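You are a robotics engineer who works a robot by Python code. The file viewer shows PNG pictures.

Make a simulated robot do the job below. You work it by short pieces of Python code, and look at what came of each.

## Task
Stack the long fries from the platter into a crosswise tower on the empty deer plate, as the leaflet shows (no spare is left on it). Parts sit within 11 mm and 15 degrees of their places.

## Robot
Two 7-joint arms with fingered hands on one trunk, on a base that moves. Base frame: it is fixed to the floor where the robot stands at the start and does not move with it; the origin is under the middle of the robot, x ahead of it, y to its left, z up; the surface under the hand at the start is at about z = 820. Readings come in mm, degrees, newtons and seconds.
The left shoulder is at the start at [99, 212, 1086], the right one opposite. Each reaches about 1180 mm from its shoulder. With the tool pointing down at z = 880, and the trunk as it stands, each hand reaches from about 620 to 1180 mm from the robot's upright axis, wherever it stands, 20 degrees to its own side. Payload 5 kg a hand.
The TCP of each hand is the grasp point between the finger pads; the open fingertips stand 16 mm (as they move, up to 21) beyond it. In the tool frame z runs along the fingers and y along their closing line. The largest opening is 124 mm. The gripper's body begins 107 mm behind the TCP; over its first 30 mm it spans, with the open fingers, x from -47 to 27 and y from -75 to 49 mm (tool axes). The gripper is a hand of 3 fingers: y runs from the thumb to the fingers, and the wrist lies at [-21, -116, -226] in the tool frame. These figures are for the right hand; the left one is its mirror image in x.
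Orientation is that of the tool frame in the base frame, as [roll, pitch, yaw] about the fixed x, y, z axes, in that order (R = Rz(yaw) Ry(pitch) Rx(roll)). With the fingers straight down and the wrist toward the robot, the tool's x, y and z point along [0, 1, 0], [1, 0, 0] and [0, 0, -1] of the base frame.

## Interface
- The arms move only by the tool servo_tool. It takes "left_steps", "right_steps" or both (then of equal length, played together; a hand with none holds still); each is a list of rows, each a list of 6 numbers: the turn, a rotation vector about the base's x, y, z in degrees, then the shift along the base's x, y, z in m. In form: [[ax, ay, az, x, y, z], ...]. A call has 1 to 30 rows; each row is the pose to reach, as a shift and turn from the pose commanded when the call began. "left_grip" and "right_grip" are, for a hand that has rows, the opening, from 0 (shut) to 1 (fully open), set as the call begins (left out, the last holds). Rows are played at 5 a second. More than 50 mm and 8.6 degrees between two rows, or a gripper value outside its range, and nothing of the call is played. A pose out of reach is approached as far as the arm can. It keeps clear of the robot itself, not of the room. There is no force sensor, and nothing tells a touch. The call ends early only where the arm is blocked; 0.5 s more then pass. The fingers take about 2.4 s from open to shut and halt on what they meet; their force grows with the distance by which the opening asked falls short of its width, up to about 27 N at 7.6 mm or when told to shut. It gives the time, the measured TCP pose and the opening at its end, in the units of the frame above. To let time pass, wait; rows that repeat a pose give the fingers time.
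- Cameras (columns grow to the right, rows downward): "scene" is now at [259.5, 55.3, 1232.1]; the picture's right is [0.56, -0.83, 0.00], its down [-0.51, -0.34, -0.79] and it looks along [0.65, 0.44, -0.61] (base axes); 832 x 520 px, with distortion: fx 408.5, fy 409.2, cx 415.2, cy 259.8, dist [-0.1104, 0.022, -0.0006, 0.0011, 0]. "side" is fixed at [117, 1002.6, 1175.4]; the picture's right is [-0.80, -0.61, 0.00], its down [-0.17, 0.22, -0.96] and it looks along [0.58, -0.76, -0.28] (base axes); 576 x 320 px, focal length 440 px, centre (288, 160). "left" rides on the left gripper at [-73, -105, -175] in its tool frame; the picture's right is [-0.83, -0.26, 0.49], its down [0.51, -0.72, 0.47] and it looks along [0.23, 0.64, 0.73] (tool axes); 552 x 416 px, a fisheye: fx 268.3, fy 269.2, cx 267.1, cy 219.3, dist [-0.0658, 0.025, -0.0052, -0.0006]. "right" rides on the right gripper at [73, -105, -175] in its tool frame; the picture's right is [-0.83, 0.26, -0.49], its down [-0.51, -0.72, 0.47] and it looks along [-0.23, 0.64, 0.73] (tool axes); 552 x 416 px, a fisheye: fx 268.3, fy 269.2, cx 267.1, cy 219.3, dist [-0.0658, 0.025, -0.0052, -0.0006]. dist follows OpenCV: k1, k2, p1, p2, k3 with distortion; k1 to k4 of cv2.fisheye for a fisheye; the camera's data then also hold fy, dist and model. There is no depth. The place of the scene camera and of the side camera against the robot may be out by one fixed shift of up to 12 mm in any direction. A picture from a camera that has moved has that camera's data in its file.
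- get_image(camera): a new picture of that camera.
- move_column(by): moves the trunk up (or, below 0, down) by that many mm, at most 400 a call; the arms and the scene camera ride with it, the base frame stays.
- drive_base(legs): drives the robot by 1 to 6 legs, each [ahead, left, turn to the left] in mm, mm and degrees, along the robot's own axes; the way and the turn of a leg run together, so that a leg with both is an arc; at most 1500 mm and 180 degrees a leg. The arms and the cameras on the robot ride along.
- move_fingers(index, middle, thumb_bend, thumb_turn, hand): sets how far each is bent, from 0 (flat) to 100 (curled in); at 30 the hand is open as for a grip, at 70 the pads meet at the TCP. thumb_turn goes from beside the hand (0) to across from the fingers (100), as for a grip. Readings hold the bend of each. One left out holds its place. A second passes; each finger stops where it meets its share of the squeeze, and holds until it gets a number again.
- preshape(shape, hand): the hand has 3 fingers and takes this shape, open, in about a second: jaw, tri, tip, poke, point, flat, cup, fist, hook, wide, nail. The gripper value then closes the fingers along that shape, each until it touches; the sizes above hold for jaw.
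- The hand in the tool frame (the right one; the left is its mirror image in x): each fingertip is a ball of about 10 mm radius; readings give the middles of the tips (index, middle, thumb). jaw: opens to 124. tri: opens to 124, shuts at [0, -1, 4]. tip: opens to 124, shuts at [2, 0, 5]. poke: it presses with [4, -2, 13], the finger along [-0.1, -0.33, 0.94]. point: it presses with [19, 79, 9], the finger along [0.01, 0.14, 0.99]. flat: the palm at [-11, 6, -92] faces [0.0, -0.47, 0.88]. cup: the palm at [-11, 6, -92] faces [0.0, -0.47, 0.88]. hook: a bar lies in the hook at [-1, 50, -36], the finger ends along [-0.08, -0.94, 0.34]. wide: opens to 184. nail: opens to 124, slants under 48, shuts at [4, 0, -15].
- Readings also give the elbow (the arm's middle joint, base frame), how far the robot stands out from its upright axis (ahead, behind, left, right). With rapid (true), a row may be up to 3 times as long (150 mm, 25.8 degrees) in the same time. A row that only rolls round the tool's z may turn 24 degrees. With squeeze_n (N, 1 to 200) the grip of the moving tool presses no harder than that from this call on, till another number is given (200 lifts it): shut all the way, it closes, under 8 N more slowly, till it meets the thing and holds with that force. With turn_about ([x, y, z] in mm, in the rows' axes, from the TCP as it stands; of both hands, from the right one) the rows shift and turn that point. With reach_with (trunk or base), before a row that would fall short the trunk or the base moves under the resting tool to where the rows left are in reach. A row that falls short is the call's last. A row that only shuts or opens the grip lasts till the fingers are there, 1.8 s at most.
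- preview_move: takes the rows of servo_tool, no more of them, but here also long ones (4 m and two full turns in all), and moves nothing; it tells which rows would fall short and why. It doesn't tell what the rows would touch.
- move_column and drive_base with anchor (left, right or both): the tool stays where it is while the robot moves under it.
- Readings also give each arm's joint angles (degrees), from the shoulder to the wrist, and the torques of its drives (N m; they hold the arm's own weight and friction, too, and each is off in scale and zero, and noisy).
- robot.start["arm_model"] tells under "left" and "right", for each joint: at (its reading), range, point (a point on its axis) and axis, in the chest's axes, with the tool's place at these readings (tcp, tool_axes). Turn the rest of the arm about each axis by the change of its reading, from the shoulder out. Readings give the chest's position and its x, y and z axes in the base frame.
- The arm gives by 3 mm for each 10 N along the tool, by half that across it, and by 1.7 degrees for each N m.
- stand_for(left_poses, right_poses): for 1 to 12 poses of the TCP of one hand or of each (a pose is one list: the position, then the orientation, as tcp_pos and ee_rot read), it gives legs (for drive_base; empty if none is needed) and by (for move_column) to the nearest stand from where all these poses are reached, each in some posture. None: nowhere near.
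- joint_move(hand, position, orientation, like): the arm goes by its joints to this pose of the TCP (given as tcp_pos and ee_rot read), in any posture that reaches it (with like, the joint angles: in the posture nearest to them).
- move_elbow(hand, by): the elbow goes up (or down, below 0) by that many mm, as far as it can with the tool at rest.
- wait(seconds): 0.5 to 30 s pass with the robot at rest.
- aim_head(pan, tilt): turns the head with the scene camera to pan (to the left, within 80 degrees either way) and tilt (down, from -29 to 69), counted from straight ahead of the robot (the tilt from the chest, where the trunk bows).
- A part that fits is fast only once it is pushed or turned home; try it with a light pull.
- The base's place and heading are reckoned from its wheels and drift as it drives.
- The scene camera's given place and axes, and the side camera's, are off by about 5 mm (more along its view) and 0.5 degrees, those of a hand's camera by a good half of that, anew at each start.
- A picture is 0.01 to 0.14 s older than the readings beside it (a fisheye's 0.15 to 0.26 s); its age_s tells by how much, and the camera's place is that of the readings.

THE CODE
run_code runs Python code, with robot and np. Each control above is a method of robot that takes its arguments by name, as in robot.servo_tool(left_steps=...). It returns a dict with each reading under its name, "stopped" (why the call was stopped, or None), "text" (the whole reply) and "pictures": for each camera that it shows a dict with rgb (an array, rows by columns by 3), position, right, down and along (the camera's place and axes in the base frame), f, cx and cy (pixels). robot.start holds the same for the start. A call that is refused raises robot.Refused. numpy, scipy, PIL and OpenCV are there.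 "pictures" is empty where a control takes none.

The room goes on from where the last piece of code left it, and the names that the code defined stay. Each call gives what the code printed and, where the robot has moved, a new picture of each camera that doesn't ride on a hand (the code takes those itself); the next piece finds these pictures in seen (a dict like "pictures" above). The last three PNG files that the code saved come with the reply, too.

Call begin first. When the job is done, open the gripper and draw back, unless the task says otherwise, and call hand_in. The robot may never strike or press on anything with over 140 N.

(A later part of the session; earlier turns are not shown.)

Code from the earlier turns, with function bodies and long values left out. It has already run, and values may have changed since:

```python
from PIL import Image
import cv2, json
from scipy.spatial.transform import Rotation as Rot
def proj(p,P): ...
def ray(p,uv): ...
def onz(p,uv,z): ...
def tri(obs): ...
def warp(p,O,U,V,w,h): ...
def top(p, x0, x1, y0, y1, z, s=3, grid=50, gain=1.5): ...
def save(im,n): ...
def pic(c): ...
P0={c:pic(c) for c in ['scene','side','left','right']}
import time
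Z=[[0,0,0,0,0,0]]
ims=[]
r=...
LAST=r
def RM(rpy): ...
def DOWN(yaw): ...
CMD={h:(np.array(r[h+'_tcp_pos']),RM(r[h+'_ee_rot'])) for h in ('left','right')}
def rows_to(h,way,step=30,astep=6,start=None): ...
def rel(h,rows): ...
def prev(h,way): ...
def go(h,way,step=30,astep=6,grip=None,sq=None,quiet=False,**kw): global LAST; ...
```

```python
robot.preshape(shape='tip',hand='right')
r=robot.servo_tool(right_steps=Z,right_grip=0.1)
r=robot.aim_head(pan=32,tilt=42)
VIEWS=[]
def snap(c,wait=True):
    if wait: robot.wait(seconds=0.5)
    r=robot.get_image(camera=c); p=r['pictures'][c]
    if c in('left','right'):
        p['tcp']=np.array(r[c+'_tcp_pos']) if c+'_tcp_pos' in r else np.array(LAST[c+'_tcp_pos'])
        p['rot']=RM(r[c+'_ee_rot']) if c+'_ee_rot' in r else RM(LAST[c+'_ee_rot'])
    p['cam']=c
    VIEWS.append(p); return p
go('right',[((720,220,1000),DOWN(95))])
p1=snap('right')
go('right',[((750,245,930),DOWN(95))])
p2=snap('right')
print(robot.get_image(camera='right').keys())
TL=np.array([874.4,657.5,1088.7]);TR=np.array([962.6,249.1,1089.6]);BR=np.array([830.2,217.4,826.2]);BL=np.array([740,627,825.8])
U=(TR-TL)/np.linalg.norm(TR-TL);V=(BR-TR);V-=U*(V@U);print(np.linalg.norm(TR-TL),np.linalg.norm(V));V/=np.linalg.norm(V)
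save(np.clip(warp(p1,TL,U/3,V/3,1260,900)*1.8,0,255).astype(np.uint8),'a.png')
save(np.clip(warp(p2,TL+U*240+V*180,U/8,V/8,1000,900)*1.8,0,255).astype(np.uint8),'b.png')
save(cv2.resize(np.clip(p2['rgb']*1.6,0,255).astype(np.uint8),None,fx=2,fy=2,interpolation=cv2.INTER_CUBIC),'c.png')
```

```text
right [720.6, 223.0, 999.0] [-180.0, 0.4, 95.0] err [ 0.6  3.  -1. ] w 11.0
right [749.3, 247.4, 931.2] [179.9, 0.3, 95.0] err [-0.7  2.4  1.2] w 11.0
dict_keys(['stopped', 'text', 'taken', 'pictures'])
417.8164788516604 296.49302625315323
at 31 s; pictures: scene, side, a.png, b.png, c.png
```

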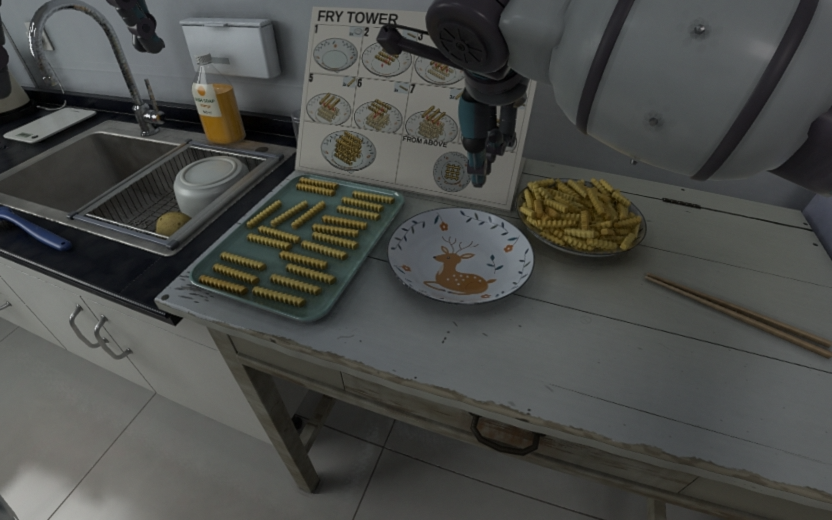

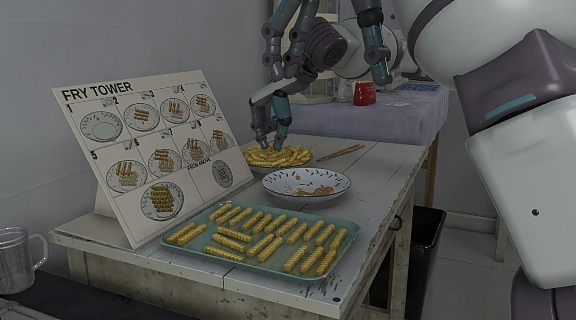

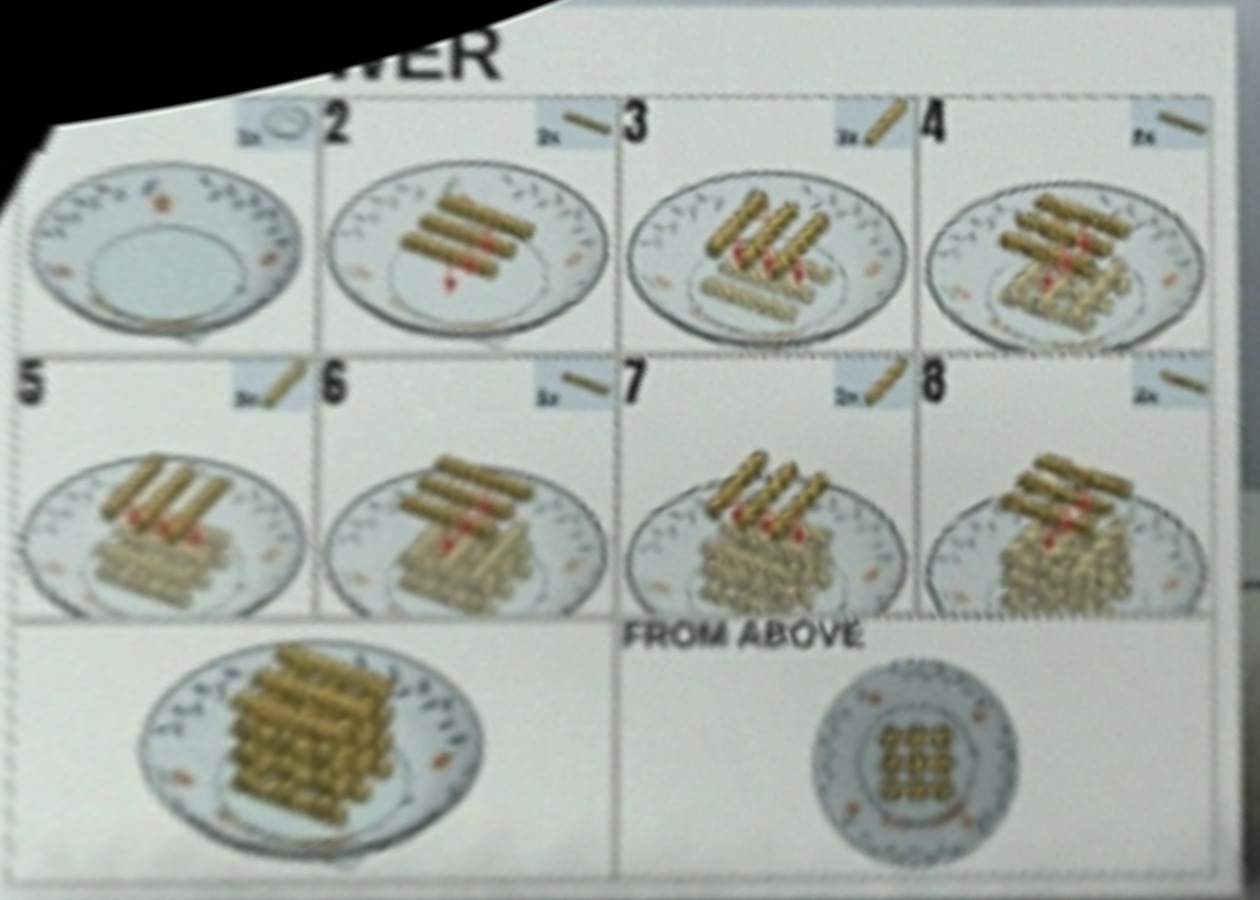

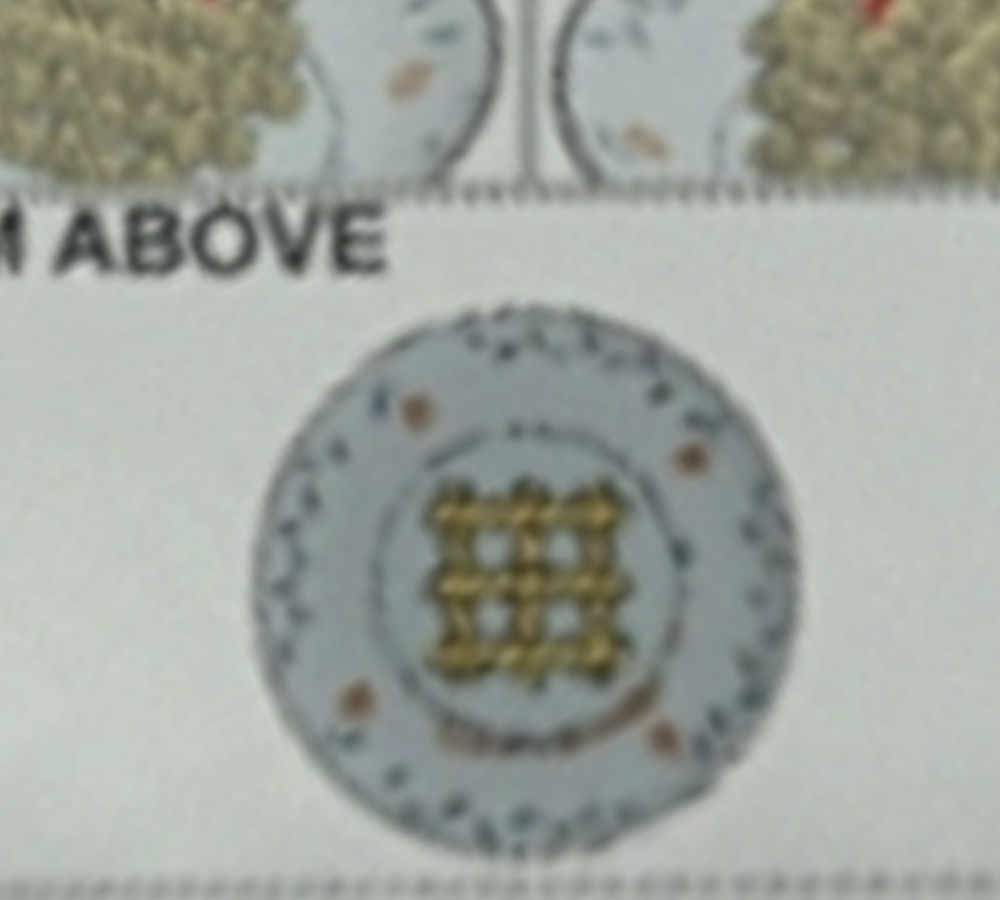

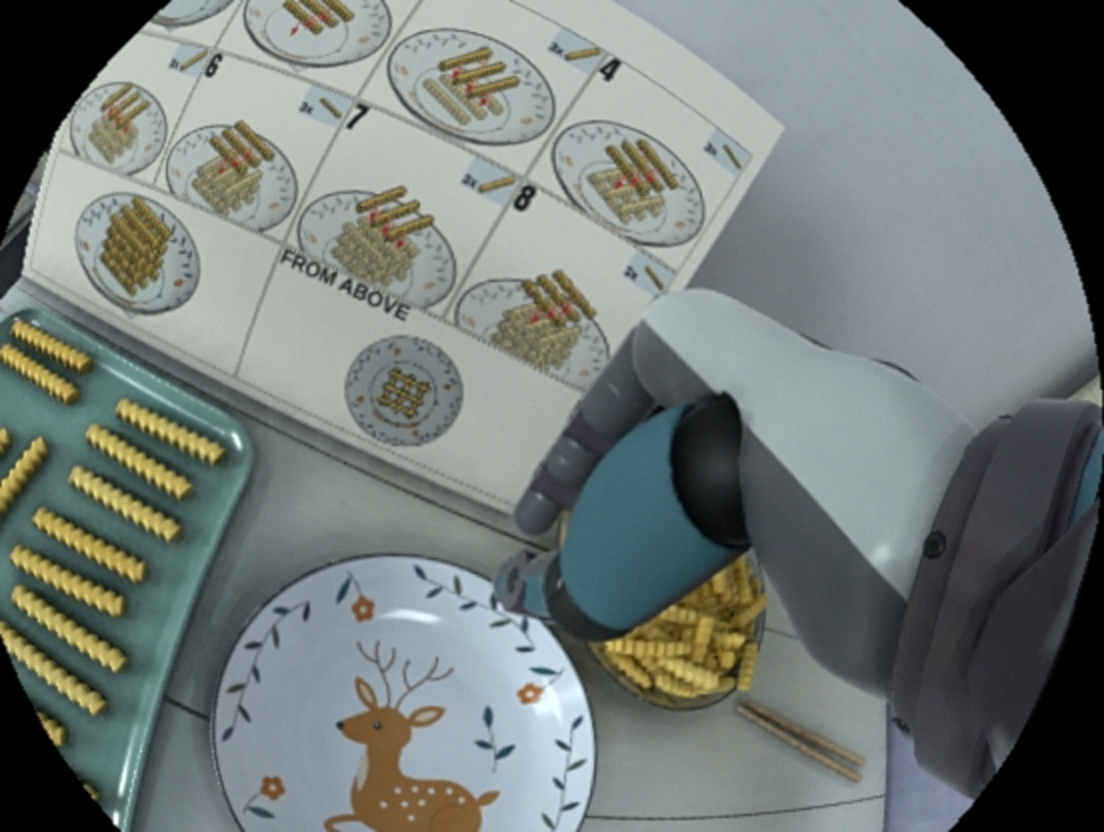

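```python
print(tri([(P0['scene'],(173,150)),(P0['left'],(131,307))]))
print(onz(P0['scene'],(170,162),825), onz(P0['scene'],(243,170),825))
go('right',[((690,170,930),DOWN(95))]); snap('right')
go('right',[((620,130,930),DOWN(95))]); snap('right')
go('right',[((640,130,930),DOWN(135))]); snap('right')
go('right',[((690,60,950),DOWN(150))]); snap('right')
go('right',[((660,-60,950),DOWN(150))]); snap('right')
save(np.clip(np.vstack([np.hstack([v['rgb'] for v in VIEWS[-6:-3]]),np.hstack([v['rgb'] for v in VIEWS[-3:]])])*1.5,0,255).astype(np.uint8),'a.png')
print(LAST['text'])
```

```text
(array([ 736.79575486, 1192.14940001,  807.63468023]), [4.081433322333776, 4.081433322334139])
[ 676.11460536 1080.67380692  825.        ] [748.08171952 873.07398918 825.        ]
right [687.6, 169.8, 930.0] [179.7, 0.0, 95.1] err [-2.4 -0.2  0. ] w 11.0
right [619.5, 132.0, 929.1] [179.7, 0.0, 94.9] err [-0.5  2.  -0.9] w 11.0
right [639.5, 130.8, 928.9] [180.0, 0.0, 135.0] err [-0.5  0.8 -1.1] w 11.0
right [688.3, 60.0, 950.7] [-179.9, 0.1, 149.9] err [-1.7  0.   0.7] w 11.0
right [658.7, -60.4, 950.9] [179.8, 0.2, 149.7] err [-1.3 -0.4  0.9] w 11.0
clock: 39.2
left_tcp_pos: [418.8, 527.0, 1128.0]
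left_ee_rot: [180.0, 0.0, 89.9]
left_gripper_width: 123.5
left_shape: jaw
left_bend: [30.0, 30.0, 30.0, 97.0]
left_fingertips: [[-8.4, 71.3, 4.7], [15.7, 71.0, 5.3], [0.1, -71.6, 2.2]]
left_joint angles: [22.6, 74.1, 70.3, 127.1, 93.2, -111.0, 23.7]
left_joint torques: [7.68, 43.64, 7.07, -0.22, -0.57, 1.04, 0.42]
left_elbow: [84.6, 681.5, 991.7]
right_tcp_pos: [658.7, -60.4, 950.9]
right_ee_rot: [179.8, 0.2, 149.7]
right_gripper_width: 11.0
right_shape: tip
right_bend: [64.0, 93.0, 66.0, 100.0]
right_fingertips: [[2.6, 16.5, 6.0], [-13.0, -4.9, -55.6], [0.2, -17.0, 3.0]]
right_joint angles: [120.7, 50.2, -72.1, 119.2, 87.7, -67.0, 9.5]
right_joint torques: [32.83, -1.07, 17.52, -0.63, -0.08, 1.05, 0.0]
right_elbow: [431.3, -557.6, 1067.6]
right joints allow a turn about the tool's z of: [170.0, -180.0]
trunk travel left (down, up): [-275.0, 288.0]
robot x, y, heading: [1.5, -1.7, -0.0]
stands out: [711.0, 297.0, 760.0, 643.0]
chest position: [81.5, -0.8, 1101.4]
chest axes: [[0.8086, 0.0002, -0.5884], [-0.0001, 1.0, 0.0002], [0.5884, -0.0001, 0.8086]]
head pan, tilt: [32.0, 42.1]
at 40 s; pictures: scene, side, a.png
```

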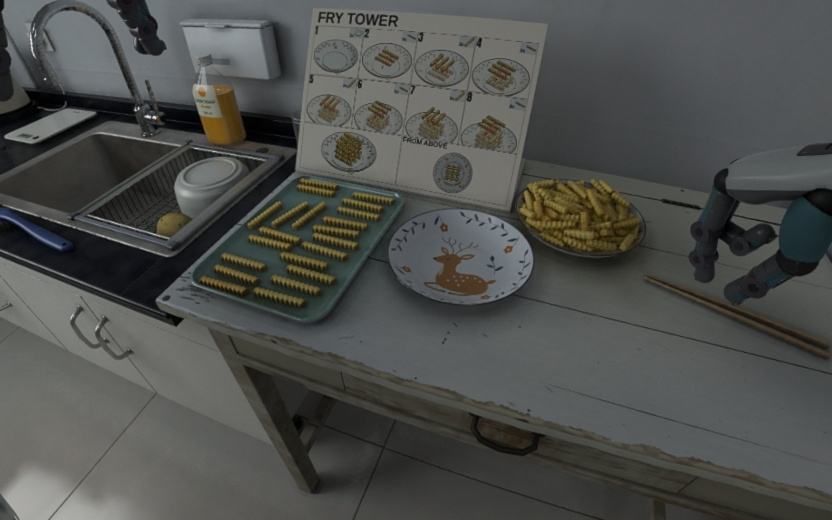

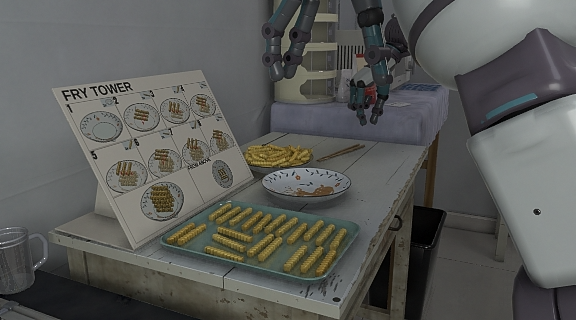

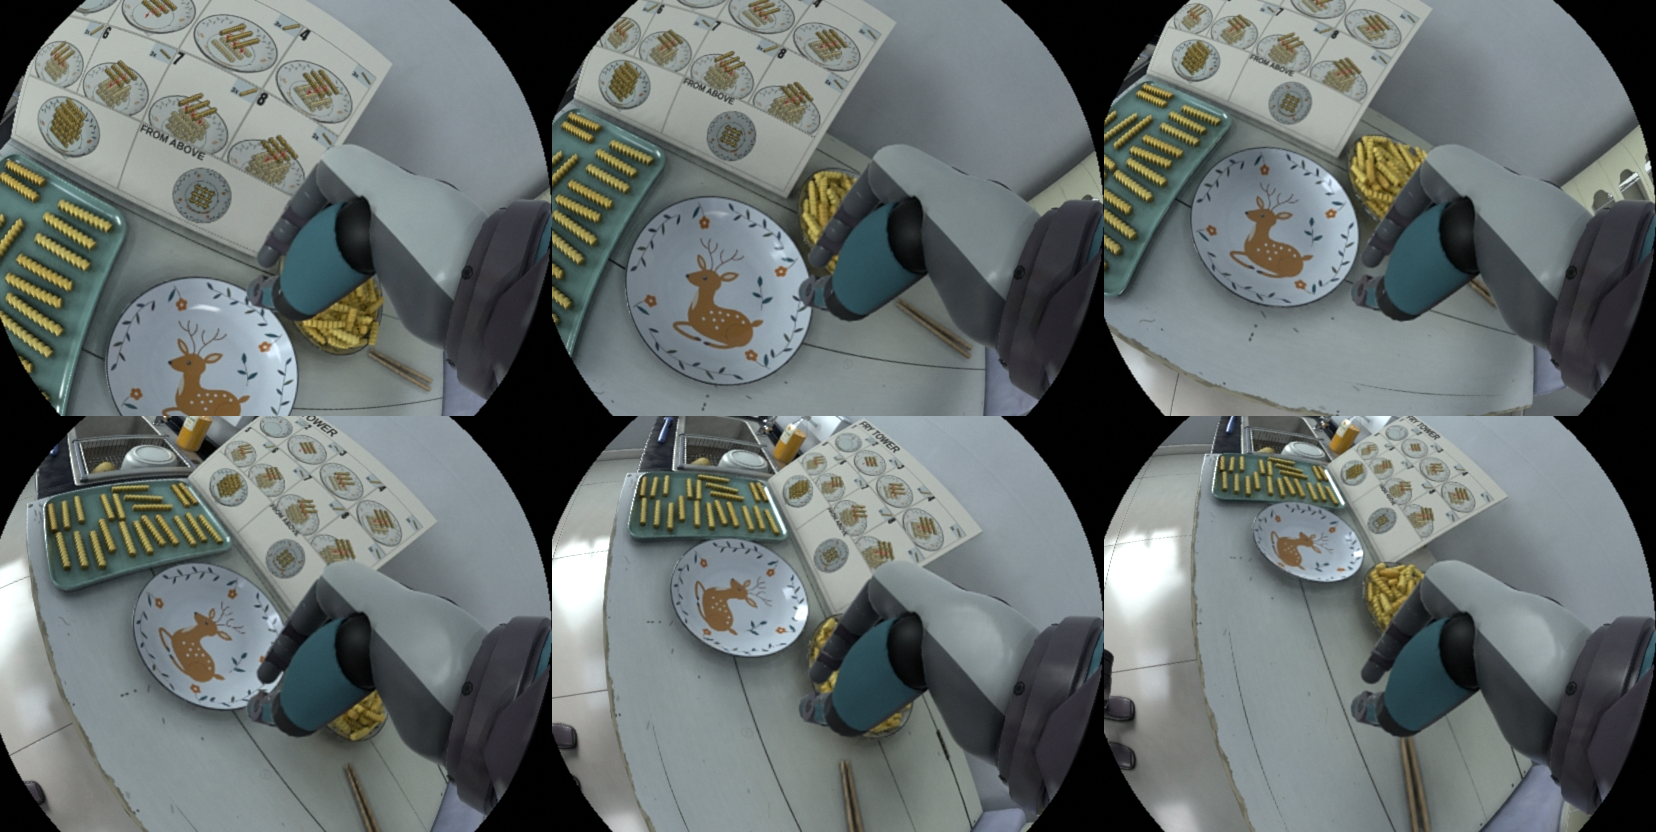

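```python
LAST=robot.preshape(shape='tip',hand='left')
CMD['left']=(np.array(LAST['left_tcp_pos']),DOWN(90))
def st(h='left'): print('  elbow',LAST[h+'_elbow'],LAST[h+'_joint angles'],'chest',LAST['chest position'])
nL=len(VIEWS)
go('left',[((600,520,1000),DOWN(95))],grip=0.75); st(); snap('left')
go('left',[((690,530,930),DOWN(102))]); st(); snap('left')
go('left',[((590,530,930),DOWN(102))]); st(); snap('left')
go('left',[((600,480,930),DOWN(60))]); st(); snap('left')
go('left',[((600,450,930),DOWN(12))]); st(); snap('left')
go('left',[((700,450,930),DOWN(12))]); st(); snap('left')
def sheet(vs,n='a.png',g=1.2):
    ims=[v['rgb'] for v in vs]
    while len(ims)%3: ims.append(ims[0]*0)
    save(np.clip(np.vstack([np.hstack(ims[i:i+3]) for i in range(0,len(ims),3)])*g,0,255).astype(np.uint8),n)
sheet(VIEWS[-6:])
```

```text
left [600.3, 519.9, 999.1] [-179.8, -0.1, 95.1] err [ 0.3 -0.1 -0.9] w 93.2
  elbow [110.7, 690.8, 1046.8] [13.5, 82.9, 45.8, 120.8, 77.0, -81.5, 30.5] chest [81.9, -0.8, 1101.4]
left [690.2, 531.3, 929.2] [-180.0, 0.0, 101.9] err [ 0.2  1.3 -0.8] w 93.2
  elbow [158.9, 686.7, 1125.3] [5.4, 95.4, 36.6, 112.4, 72.5, -64.5, 42.4] chest [83.1, 0.1, 1095.3]
left [591.1, 531.3, 928.8] [179.6, 0.2, 101.9] err [ 1.1  1.3 -1.2] w 93.2
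  elbow [85.2, 684.3, 1006.2] [7.9, 77.5, 45.2, 124.4, 67.3, -79.6, 36.9] chest [82.7, 0.8, 1099.5]
left [602.4, 480.7, 929.9] [179.9, -0.2, 60.1] err [ 2.4  0.7 -0.1] w 93.2
  elbow [102.4, 687.8, 1036.3] [10.5, 82.0, 39.8, 117.2, 94.2, -68.8, -7.4] chest [82.9, -0.4, 1099.1]
left [600.7, 449.3, 931.6] [179.8, -0.2, 11.9] err [ 0.7 -0.7  1.6] w 93.2
  elbow [169.3, 681.1, 1143.6] [5.7, 98.0, 33.7, 105.2, 130.1, -72.3, -63.7] chest [83.9, 0.1, 1096.0]
left [700.8, 450.9, 932.2] [179.8, -0.1, 11.9] err [0.8 0.9 2.2] w 93.2
  elbow [264.5, 644.9, 1218.4] [-7.6, 113.3, 36.9, 90.2, 142.9, -67.2, -74.3] chest [82.5, 0.5, 1095.8]
at 53 s; pictures: scene, side, a.png
```

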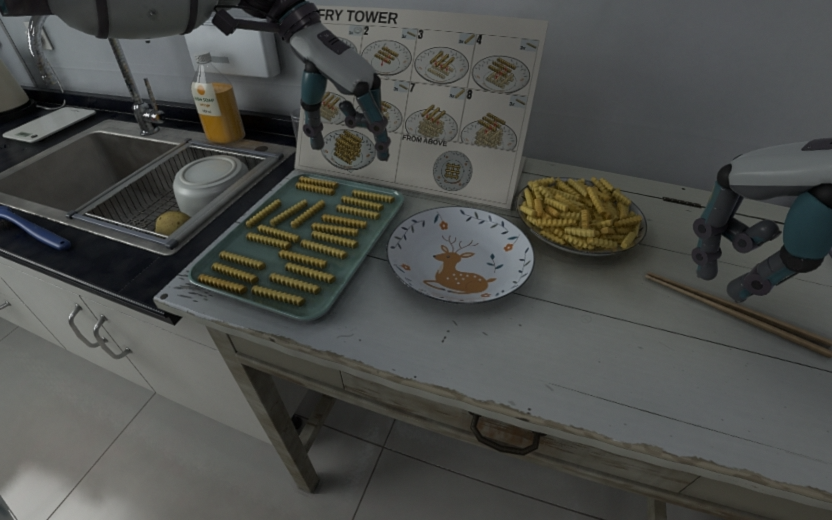

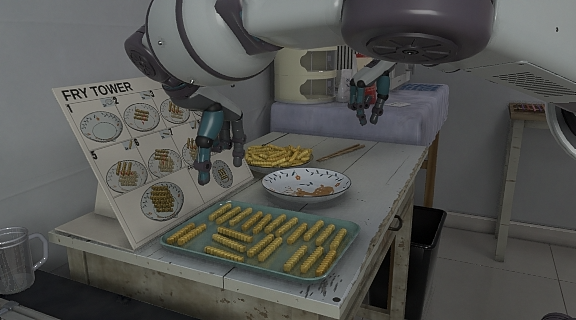

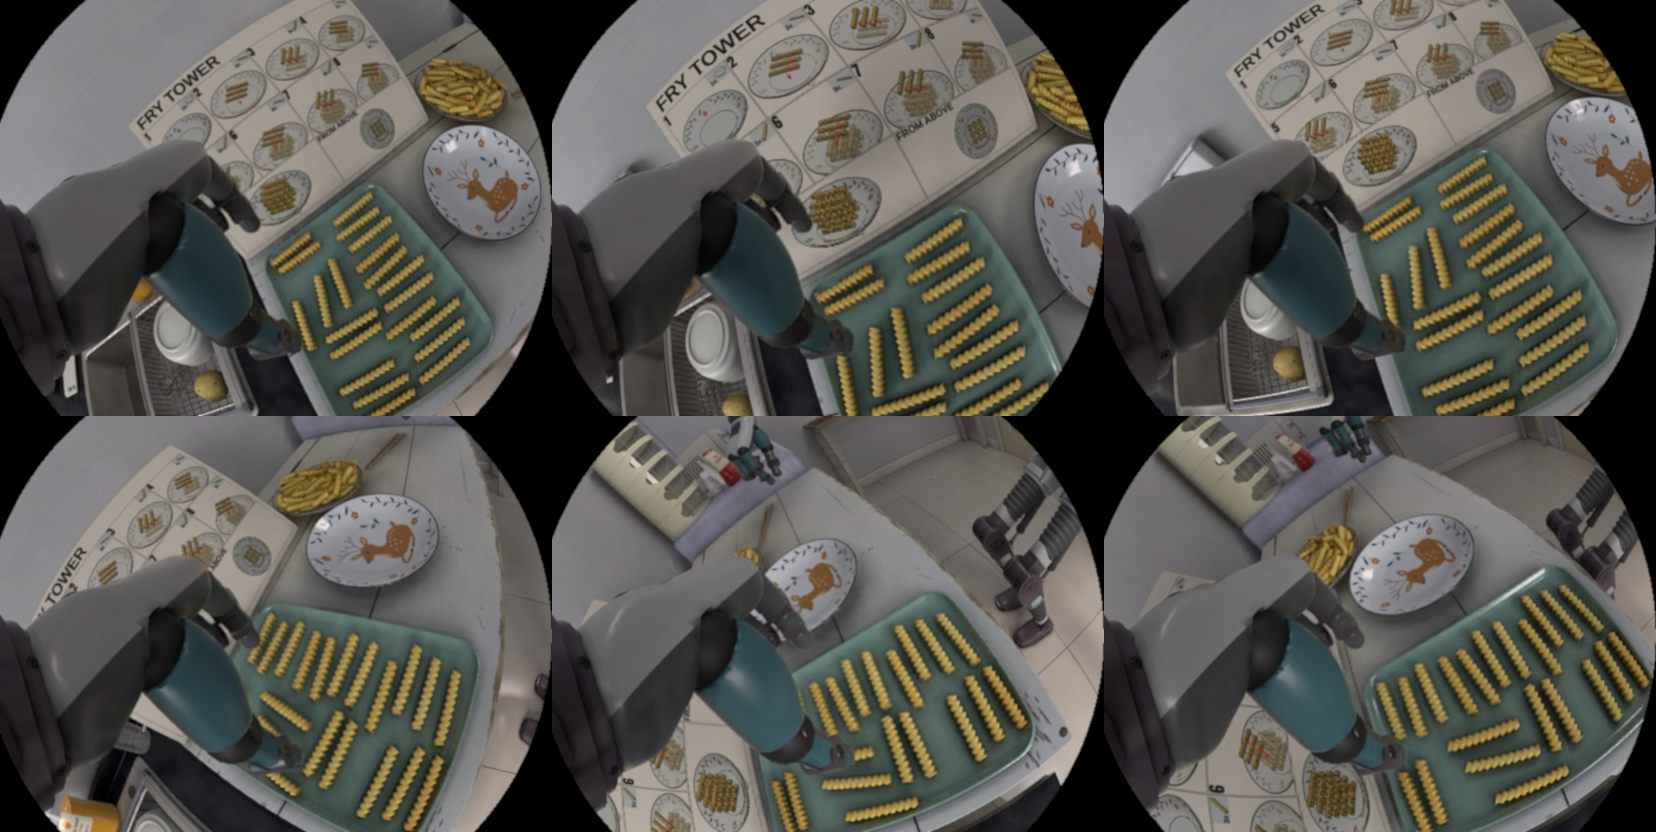

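```python
go('left',[((720,330,940),DOWN(12))]); st(); snap('left')
go('left',[((720,230,930),DOWN(12))]); st(); snap('left')
go('left',[((690,280,920),DOWN(60))]); st(); snap('left')
go('left',[((680,280,920),DOWN(102))]); st(); snap('left')
go('left',[((620,370,920),DOWN(102))]); st(); snap('left')
go('left',[((540,430,900),DOWN(12))]); st(); snap('left')
sheet(VIEWS[-6:])
```

```text
left [720.1, 330.5, 941.5] [-179.9, 0.1, 11.9] err [0.1 0.5 1.5] w 93.2
  elbow [312.2, 610.3, 1249.8] [-10.0, 121.2, 39.9, 96.7, 144.1, -57.8, -65.4] chest [84.3, -0.3, 1096.0]
left [718.2, 229.1, 930.6] [-179.9, 0.1, 11.9] err [-1.8 -0.9  0.6] w 93.2
  elbow [351.9, 571.4, 1275.0] [-12.1, 128.4, 41.3, 102.1, 144.5, -48.2, -58.5] chest [83.0, -0.8, 1097.2]
left [690.0, 281.6, 920.2] [179.9, 0.0, 60.1] err [0.  1.6 0.2] w 93.2
  elbow [281.3, 515.9, 1410.4] [12.0, 140.1, 7.3, 119.6, 121.8, -13.7, 4.3] chest [82.3, -0.3, 1096.6]
left [681.2, 280.1, 919.7] [-180.0, 0.2, 102.0] err [ 1.2  0.1 -0.3] w 93.2
  elbow [291.6, 543.2, 1373.7] [7.7, 134.4, 21.3, 127.5, 69.4, -47.2, 90.6] chest [82.9, -0.4, 1099.3]
left [620.4, 370.2, 921.1] [179.9, 0.2, 101.6] err [0.4 0.2 1.1] w 93.2
  elbow [182.7, 619.9, 1324.1] [24.6, 121.0, 5.7, 132.7, 68.3, -48.9, 78.1] chest [82.0, 0.6, 1099.0]
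left [541.4, 431.7, 900.5] [179.6, 0.0, 11.8] err [1.4 1.7 0.5] w 93.2
  elbow [114.8, 692.2, 1132.0] [58.7, 95.8, -21.4, 115.1, 127.6, -68.6, -61.8] chest [82.4, -0.1, 1098.2]
at 68 s; pictures: scene, side, a.png
```

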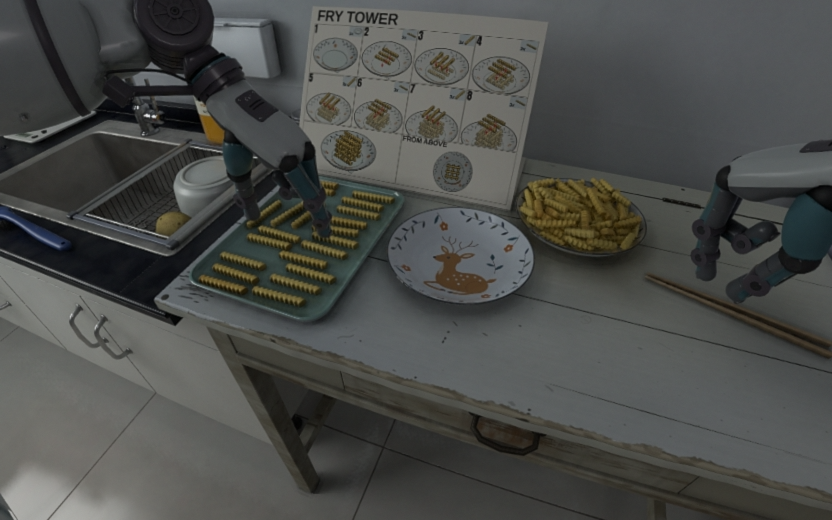

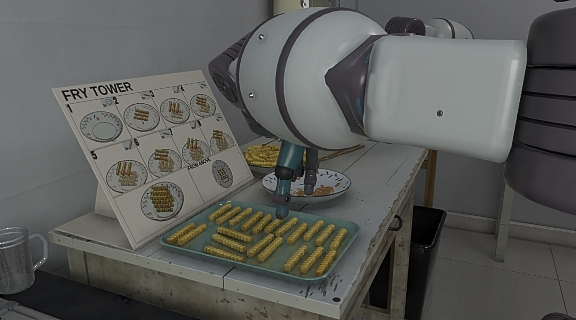

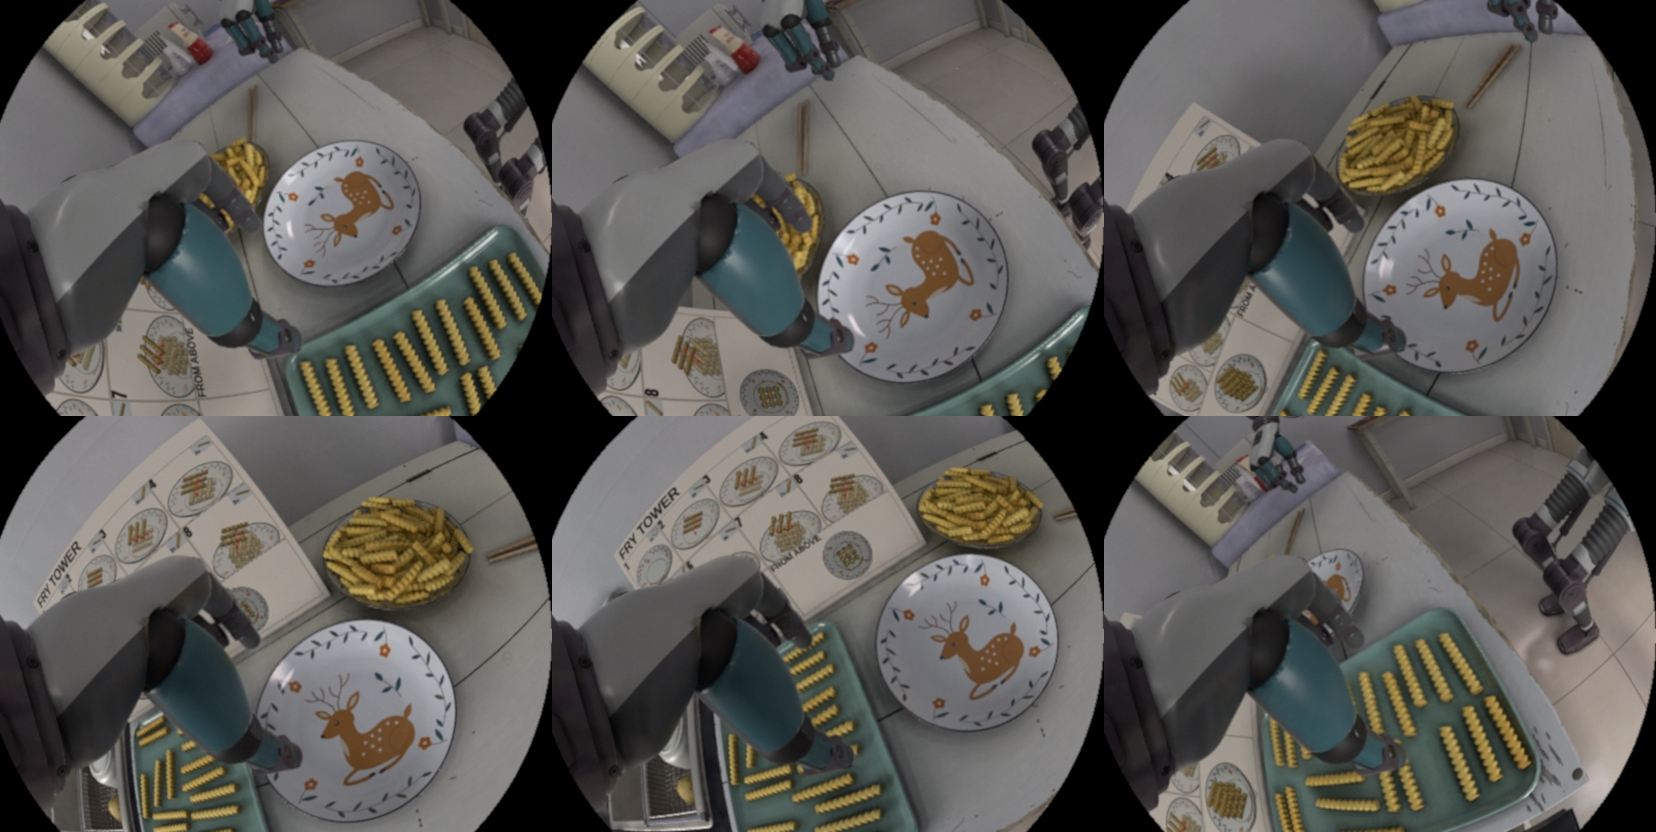

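```python
from scipy.optimize import least_squares
from scipy.sparse import lil_matrix
ps=snap('scene',False); pd=snap('side',False)
def handmask(cam):
    m=np.zeros((416,552),np.uint8)
    cv2.circle(m,(267,219),272,255,-1)
    poly=np.array([(0,190),(40,195),(70,165),(120,140),(200,130),(230,155),(270,215),(265,240),(250,260),(275,300),(312,320),(312,365),(250,370),(200,340),(160,310),(130,345),(80,370),(60,416),(0,416)])
    if cam=='right':
        poly=np.array([(552,190),(480,195),(430,160),(340,132),(305,150),(262,195),(238,300),(215,345),(225,378),(285,365),(340,330),(385,300),(400,345),(450,416),(552,416)])
    cv2.fillPoly(m,[poly],0)
    return m
MASK={'left':handmask('left'),'right':handmask('right'),'scene':np.full((520,832),255,np.uint8),'side':np.full((320,576),255,np.uint8)}
sift=cv2.SIFT_create(contrastThreshold=0.015)
Nl=np.cross(U,V)
PLANES=[(np.array([880,640,830.]),np.array([0,-1/1.5,0]),np.array([-1/1.5,0,0]),1000,720),(TL,U/1.5,V/1.5,625,440)]
def feats(p,pl):
    O,u,v,w,h=PLANES[pl]
    uu,vv=np.meshgrid(np.arange(w),np.arange(h))
    P=O+uu[...,None]*u+vv[...,None]*v
    q=proj(p,P).astype(np.float32)
    g=cv2.cvtColor(p['rgb'],cv2.COLOR_RGB2GRAY)
    im=cv2.remap(g,q[...,0],q[...,1],cv2.INTER_CUBIC)
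    m=cv2.remap(MASK[p['cam']],q[...,0],q[...,1],cv2.INTER_NEAREST)
    if pl==0: m[((P-BR)@np.array([0.976,0.217,0])>-3)]=0
    m=cv2.erode(m,np.ones((15,15),np.uint8))
    if m.sum()==0: return None
    im=np.clip(im*(120/im[m>0].mean()),0,255).astype(np.uint8)
    k=sift.detect(im,m)
    seen_=set();kk=[]
    for a in k:
        key=(round(a.pt[0],1),round(a.pt[1],1))
        if key in seen_ or a.size>22: continue
        seen_.add(key);a.angle=0;kk.append(a)
    if not kk: return None
    kk,d=sift.compute(im,kk)
    xy=np.array([a.pt for a in kk])-0.25
    P=O+xy[:,:1]*u+xy[:,1:]*v
    return P,proj(p,P),d
BV=[v for v in VIEWS if v['cam']!='side']
F={(i,pl):feats(v,pl) for i,v in enumerate(BV) for pl in (0,1)}
from scipy.spatial.distance import cdist
par={}
def find(a):
    while par.setdefault(a,a)!=a: par[a]=par[par[a]];a=par[a]
    return a
for pl in (0,1):
  for i in range(len(BV)):
    for j in range(i):
        A,B=F[i,pl],F[j,pl]
        if A is None or B is None: continue
        D=cdist(A[2],B[2]); G=cdist(A[0],B[0]); D[G>(25 if pl==0 else 12)]=1e4
        b=D.argmin(1);a=D.argmin(0);s=np.sort(D,1)
        for k in range(len(b)):
            if a[b[k]]==k and s[k,0]<190 and s.shape[1]>1 and s[k,0]<0.7*s[k,1]:
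                par[find((i,pl,k))]=find((j,pl,b[k]))
tr={}
for a in list(par): tr.setdefault(find(a),[]).append(a)
TR_=[t for t in tr.values() if len(t)>=4 and len({a[0] for a in t})==len(t)]
print(len(BV),len(TR_))
X0=[];OB=[]
for t in TR_:
    X,e=tri([(BV[i],F[i,pl][1][k]) for i,pl,k in t])
    if max(e)<9 and 790<X[2]<1100:
        for i,pl,k in t: OB.append((i,len(X0),*F[i,pl][1][k]))
        X0.append(X)
X0=np.array(X0);OB=np.array(OB);print(len(X0),len(OB),np.bincount(OB[:,0].astype(int)))
```

```text
20 1616
1559 10939 [963 762 814 776 746 511 333 729 696 700 406 232 242 282 274 341 426 685
 147 874]
at 68 s; pictures: none, as the robot has not moved
```

```python
def adj(p,d):
    # d: rotvec(deg) and shift (mm) in the camera's own axes
    A=np.stack([p['right'],p['down'],p['along']],1)
    u_,s_,vt=np.linalg.svd(A);A=u_@vt
    q=dict(p); B=A@Rot.from_rotvec(np.radians(d[:3])).as_matrix()
    q['right'],q['down'],q['along']=B.T; q['position']=p['position']+A@d[3:]
    return q
cams=['left','right','scene'];nv=len(BV)
vi=OB[:,0].astype(int);pi=OB[:,1].astype(int)
def unpack(x): return x[:18].reshape(3,6),x[18:18+6*nv].reshape(nv,6),x[18+6*nv:].reshape(-1,3)
sm=np.array([.35]*3+[3.5]*3);sv=np.array([.12]*3+[.6]*3)
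def res(x):
    M,D,X=unpack(x);out=np.zeros((len(OB),2))
    for i in range(nv):
        s=vi==i
        if s.any(): out[s]=proj(adj(BV[i],M[cams.index(BV[i]['cam'])]+D[i]),X[pi[s]])-OB[s,2:]
    e=out/0.3; n=np.linalg.norm(e,axis=1,keepdims=True)+1e-9
    e=e/n*np.sqrt(4*np.log1p(n*n/4))
    return np.r_[e.ravel(),(M/sm).ravel(),(D/sv).ravel()]
x=np.r_[np.zeros(18+6*nv),X0.ravel()]
S=lil_matrix((2*len(OB)+18+6*nv,len(x)),dtype=int)
for k in range(len(OB)):
    c=cams.index(BV[vi[k]]['cam'])
    for rr in (2*k,2*k+1):
        S[rr,6*c:6*c+6]=1;S[rr,18+6*vi[k]:24+6*vi[k]]=1;S[rr,18+6*nv+3*pi[k]:21+6*nv+3*pi[k]]=1
for k in range(18+6*nv): S[2*len(OB)+k,k]=1
from scipy.optimize._numdiff import approx_derivative,group_columns
import scipy.sparse as sp, scipy.sparse.linalg as spl
S=S.tocsr();grp=group_columns(S)
lam=1e-3;t0=time.time()
for it in range(40):
    f=res(x);J=approx_derivative(res,x,method='2-point',abs_step=1e-5,sparsity=(S,grp)).tocsc()
    H=(J.T@J).tocsc()
    while True:
        dx=spl.spsolve(H+lam*sp.diags(H.diagonal()),-J.T@f)
        if (res(x+dx)**2).sum()<(f**2).sum() or lam>1e3: break
        lam*=10
    x=x+dx;lam=max(lam/10,1e-9)
    if time.time()-t0>40 or np.abs(dx[:18+6*nv]).max()<2e-3: break
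M,D,X=unpack(x);print(it,(f**2).sum(),len(f),time.time()-t0)
np.set_printoptions(suppress=True,precision=2,linewidth=150)
print(M);print(D.std(0));print(D)
MOUNT={c:M[i].copy() for i,c in enumerate(cams)}
AV=[adj(BV[i],M[cams.index(BV[i]['cam'])]+D[i]) for i in range(nv)]
er=np.array([np.linalg.norm(proj(AV[vi[k]],X[pi[k]])-OB[k,2:]) for k in range(len(OB))]);print(np.median(er))
good=np.array([er[pi==k].max()<0.9 for k in range(len(X))])
im=top(AV[1*0+nL+10],420,860,80,640,830,s=2.2,gain=1.2)
for k in np.where(good)[0]:
    if (X[k]-BR)@np.array([0.976,0.217,0])<-3:
        c=(int((640-X[k,1])*2.2),int((860-X[k,0])*2.2));cv2.circle(im,c,2,(0,0,255),-1);cv2.putText(im,'%.0f'%(X[k,2]-800),c,0,0.38,(0,0,255),1)
save(im,'a.png')
```

```text
19 13094.618180671401 22016 19.231274843215942
[[-0.03 -0.18 -0.05  0.31  1.07  3.37]
 [-0.01 -0.03 -0.09  3.85 -0.39 -6.55]
 [ 0.2  -0.28 -0.25  1.2  -2.42  8.6 ]]
[0.05 0.06 0.05 0.51 0.45 0.41]
[[-0.03 -0.03 -0.07  0.24 -0.32  0.56]
 [-0.06 -0.06 -0.04 -0.95  0.8   0.37]
 [ 0.03 -0.06 -0.02 -0.02 -0.42 -0.11]
 [ 0.09 -0.03 -0.04  0.97 -0.1   0.08]
 [-0.04  0.12 -0.02 -0.35  0.24 -0.78]
 [ 0.09  0.06  0.13 -0.05 -0.42 -0.47]
 [-0.07  0.    0.04  0.27  0.2   0.17]
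 [ 0.05  0.01 -0.06 -0.31  0.61 -0.06]
 [ 0.01 -0.01  0.02  0.09  1.   -0.23]
 [ 0.04  0.02  0.04  0.64 -0.64  0.97]
 [-0.02  0.02  0.01 -0.82  0.51  0.34]
 [-0.04  0.16  0.01  0.63  0.19  0.48]
 [-0.    0.06  0.01 -0.54 -0.28  0.16]
 [-0.03 -0.08 -0.04  0.21 -0.27 -0.01]
 [-0.06  0.    0.09  0.66  0.12 -0.43]
 [ 0.05  0.   -0.03  0.36 -0.56 -0.18]
 [-0.   -0.08 -0.06  0.22 -0.38 -0.1 ]
 [ 0.04 -0.07  0.04 -0.59 -0.31 -0.28]
 [-0.03 -0.06 -0.05 -0.54  0.05 -0.56]
 [ 0.02 -0.03 -0.03  0.04 -0.07  0.25]]
0.19366209089006653
at 68 s; pictures: a.png
```

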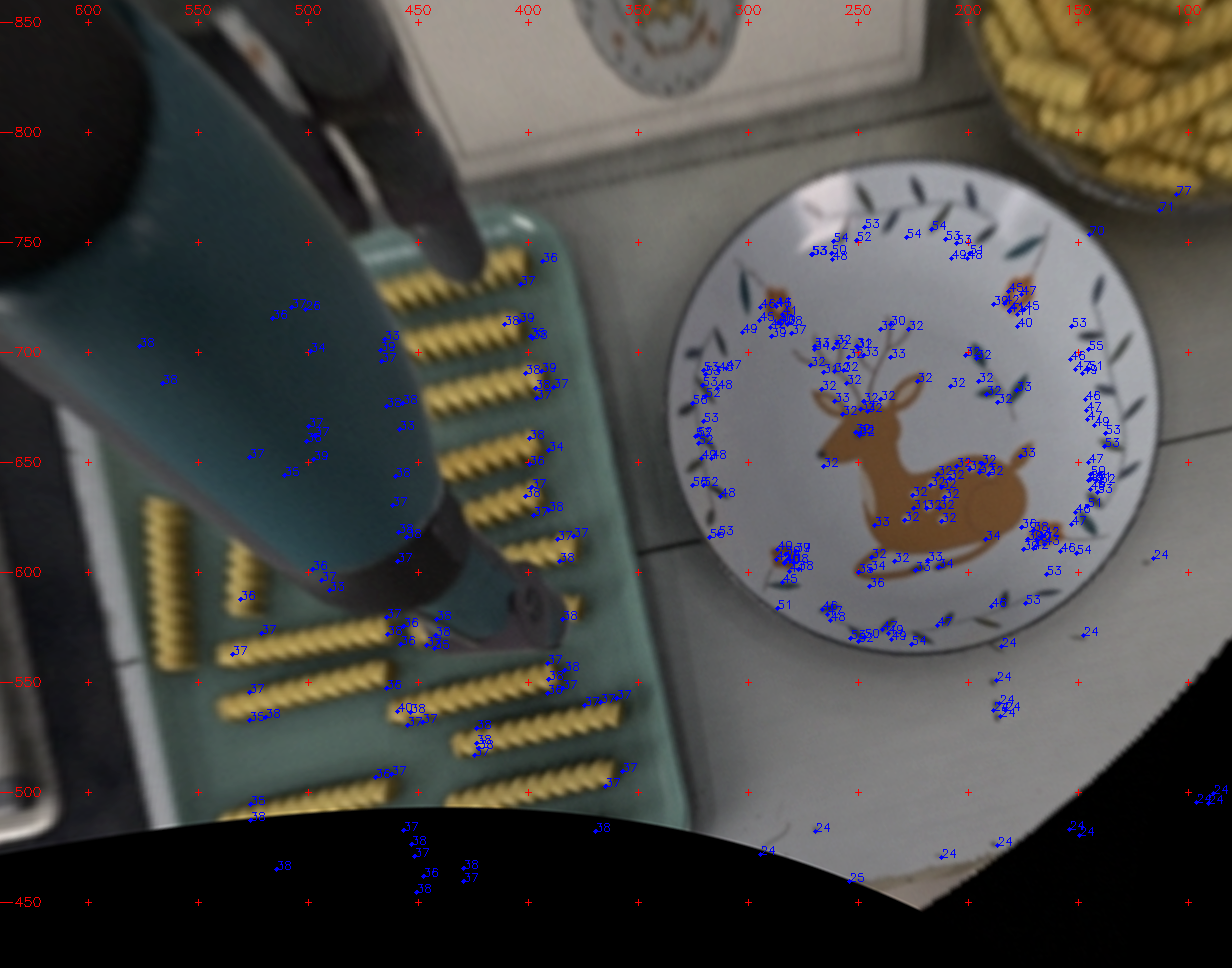

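```python
def TILT(yaw,ax,ay): # tilt about the tool's own x and y
    return DOWN(yaw)*Rot.from_euler('xy',[ax,ay],degrees=True)
go('left',[((600,400,940),DOWN(40))],quiet=True)
for pos,R in [((620,380,930),TILT(50,25,0)),((640,330,930),TILT(70,35,0)),((660,300,940),TILT(80,10,28)),((640,330,940),TILT(60,-10,-25)),((620,400,950),TILT(60,-22,0)),((620,420,940),TILT(40,10,28)),((620,420,930),TILT(40,20,-25))]:
    t=prev('left',[(pos,R)])['text']
    if 'every row' not in t: print('skip',t[:200]); continue
    go('left',[(pos,R)]); st(); snap('left')
go('left',[((620,400,930),DOWN(30))])
sheet(VIEWS[-6:])
```

```text
left [621.1, 380.4, 930.3] [-155.0, -0.1, 49.9] err [1.1 0.4 0.3] w 93.2
  elbow [306.8, 633.7, 983.4] [92.4, 63.9, -34.8, 112.7, 85.1, -105.4, 0.5] chest [84.2, -0.1, 1097.4]
left [641.1, 328.5, 931.2] [-144.7, -0.3, 69.8] err [ 1.1 -1.5  1.2] w 93.2
  elbow [364.6, 607.3, 1027.6] [109.7, 59.0, -56.6, 107.4, 86.4, -109.2, 25.0] chest [83.9, 0.1, 1097.7]
left [659.7, 300.0, 939.9] [-170.2, -27.9, 80.4] err [-0.3  0.  -0.1] w 93.2
  elbow [377.9, 599.1, 1050.0] [115.5, 58.3, -66.7, 126.8, 54.4, -108.0, 39.8] chest [82.6, 0.3, 1098.6]
left [640.6, 331.3, 938.9] [169.8, 24.7, 60.1] err [ 0.6  1.3 -1.1] w 93.2
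  elbow [159.9, 687.0, 1074.7] [93.9, 86.3, -53.0, 117.1, 112.9, -47.5, 3.2] chest [82.3, 0.5, 1098.6]
left [618.6, 400.4, 950.1] [158.1, -0.2, 60.0] err [-1.4  0.4  0.1] w 93.2
  elbow [53.8, 687.7, 1134.1] [96.2, 100.7, -59.5, 127.0, 99.1, -28.8, -5.0] chest [82.5, 0.5, 1099.0]
left [621.4, 419.8, 941.4] [-170.0, -28.1, 40.0] err [ 1.4 -0.2  1.4] w 93.2
  elbow [160.0, 690.8, 1082.3] [96.5, 86.6, -48.4, 129.8, 73.6, -69.4, -11.5] chest [82.4, -0.3, 1099.7]
left [619.5, 421.2, 931.1] [-160.1, 24.9, 40.1] err [-0.5  1.2  1.1] w 93.2
  elbow [288.9, 646.3, 1023.2] [100.4, 68.6, -49.2, 94.5, 112.2, -101.2, -17.0] chest [82.9, -0.5, 1100.8]
left [620.6, 400.8, 929.8] [-180.0, -0.2, 30.1] err [ 0.6  0.8 -0.2] w 93.2
at 87 s; pictures: scene, side, a.png
```

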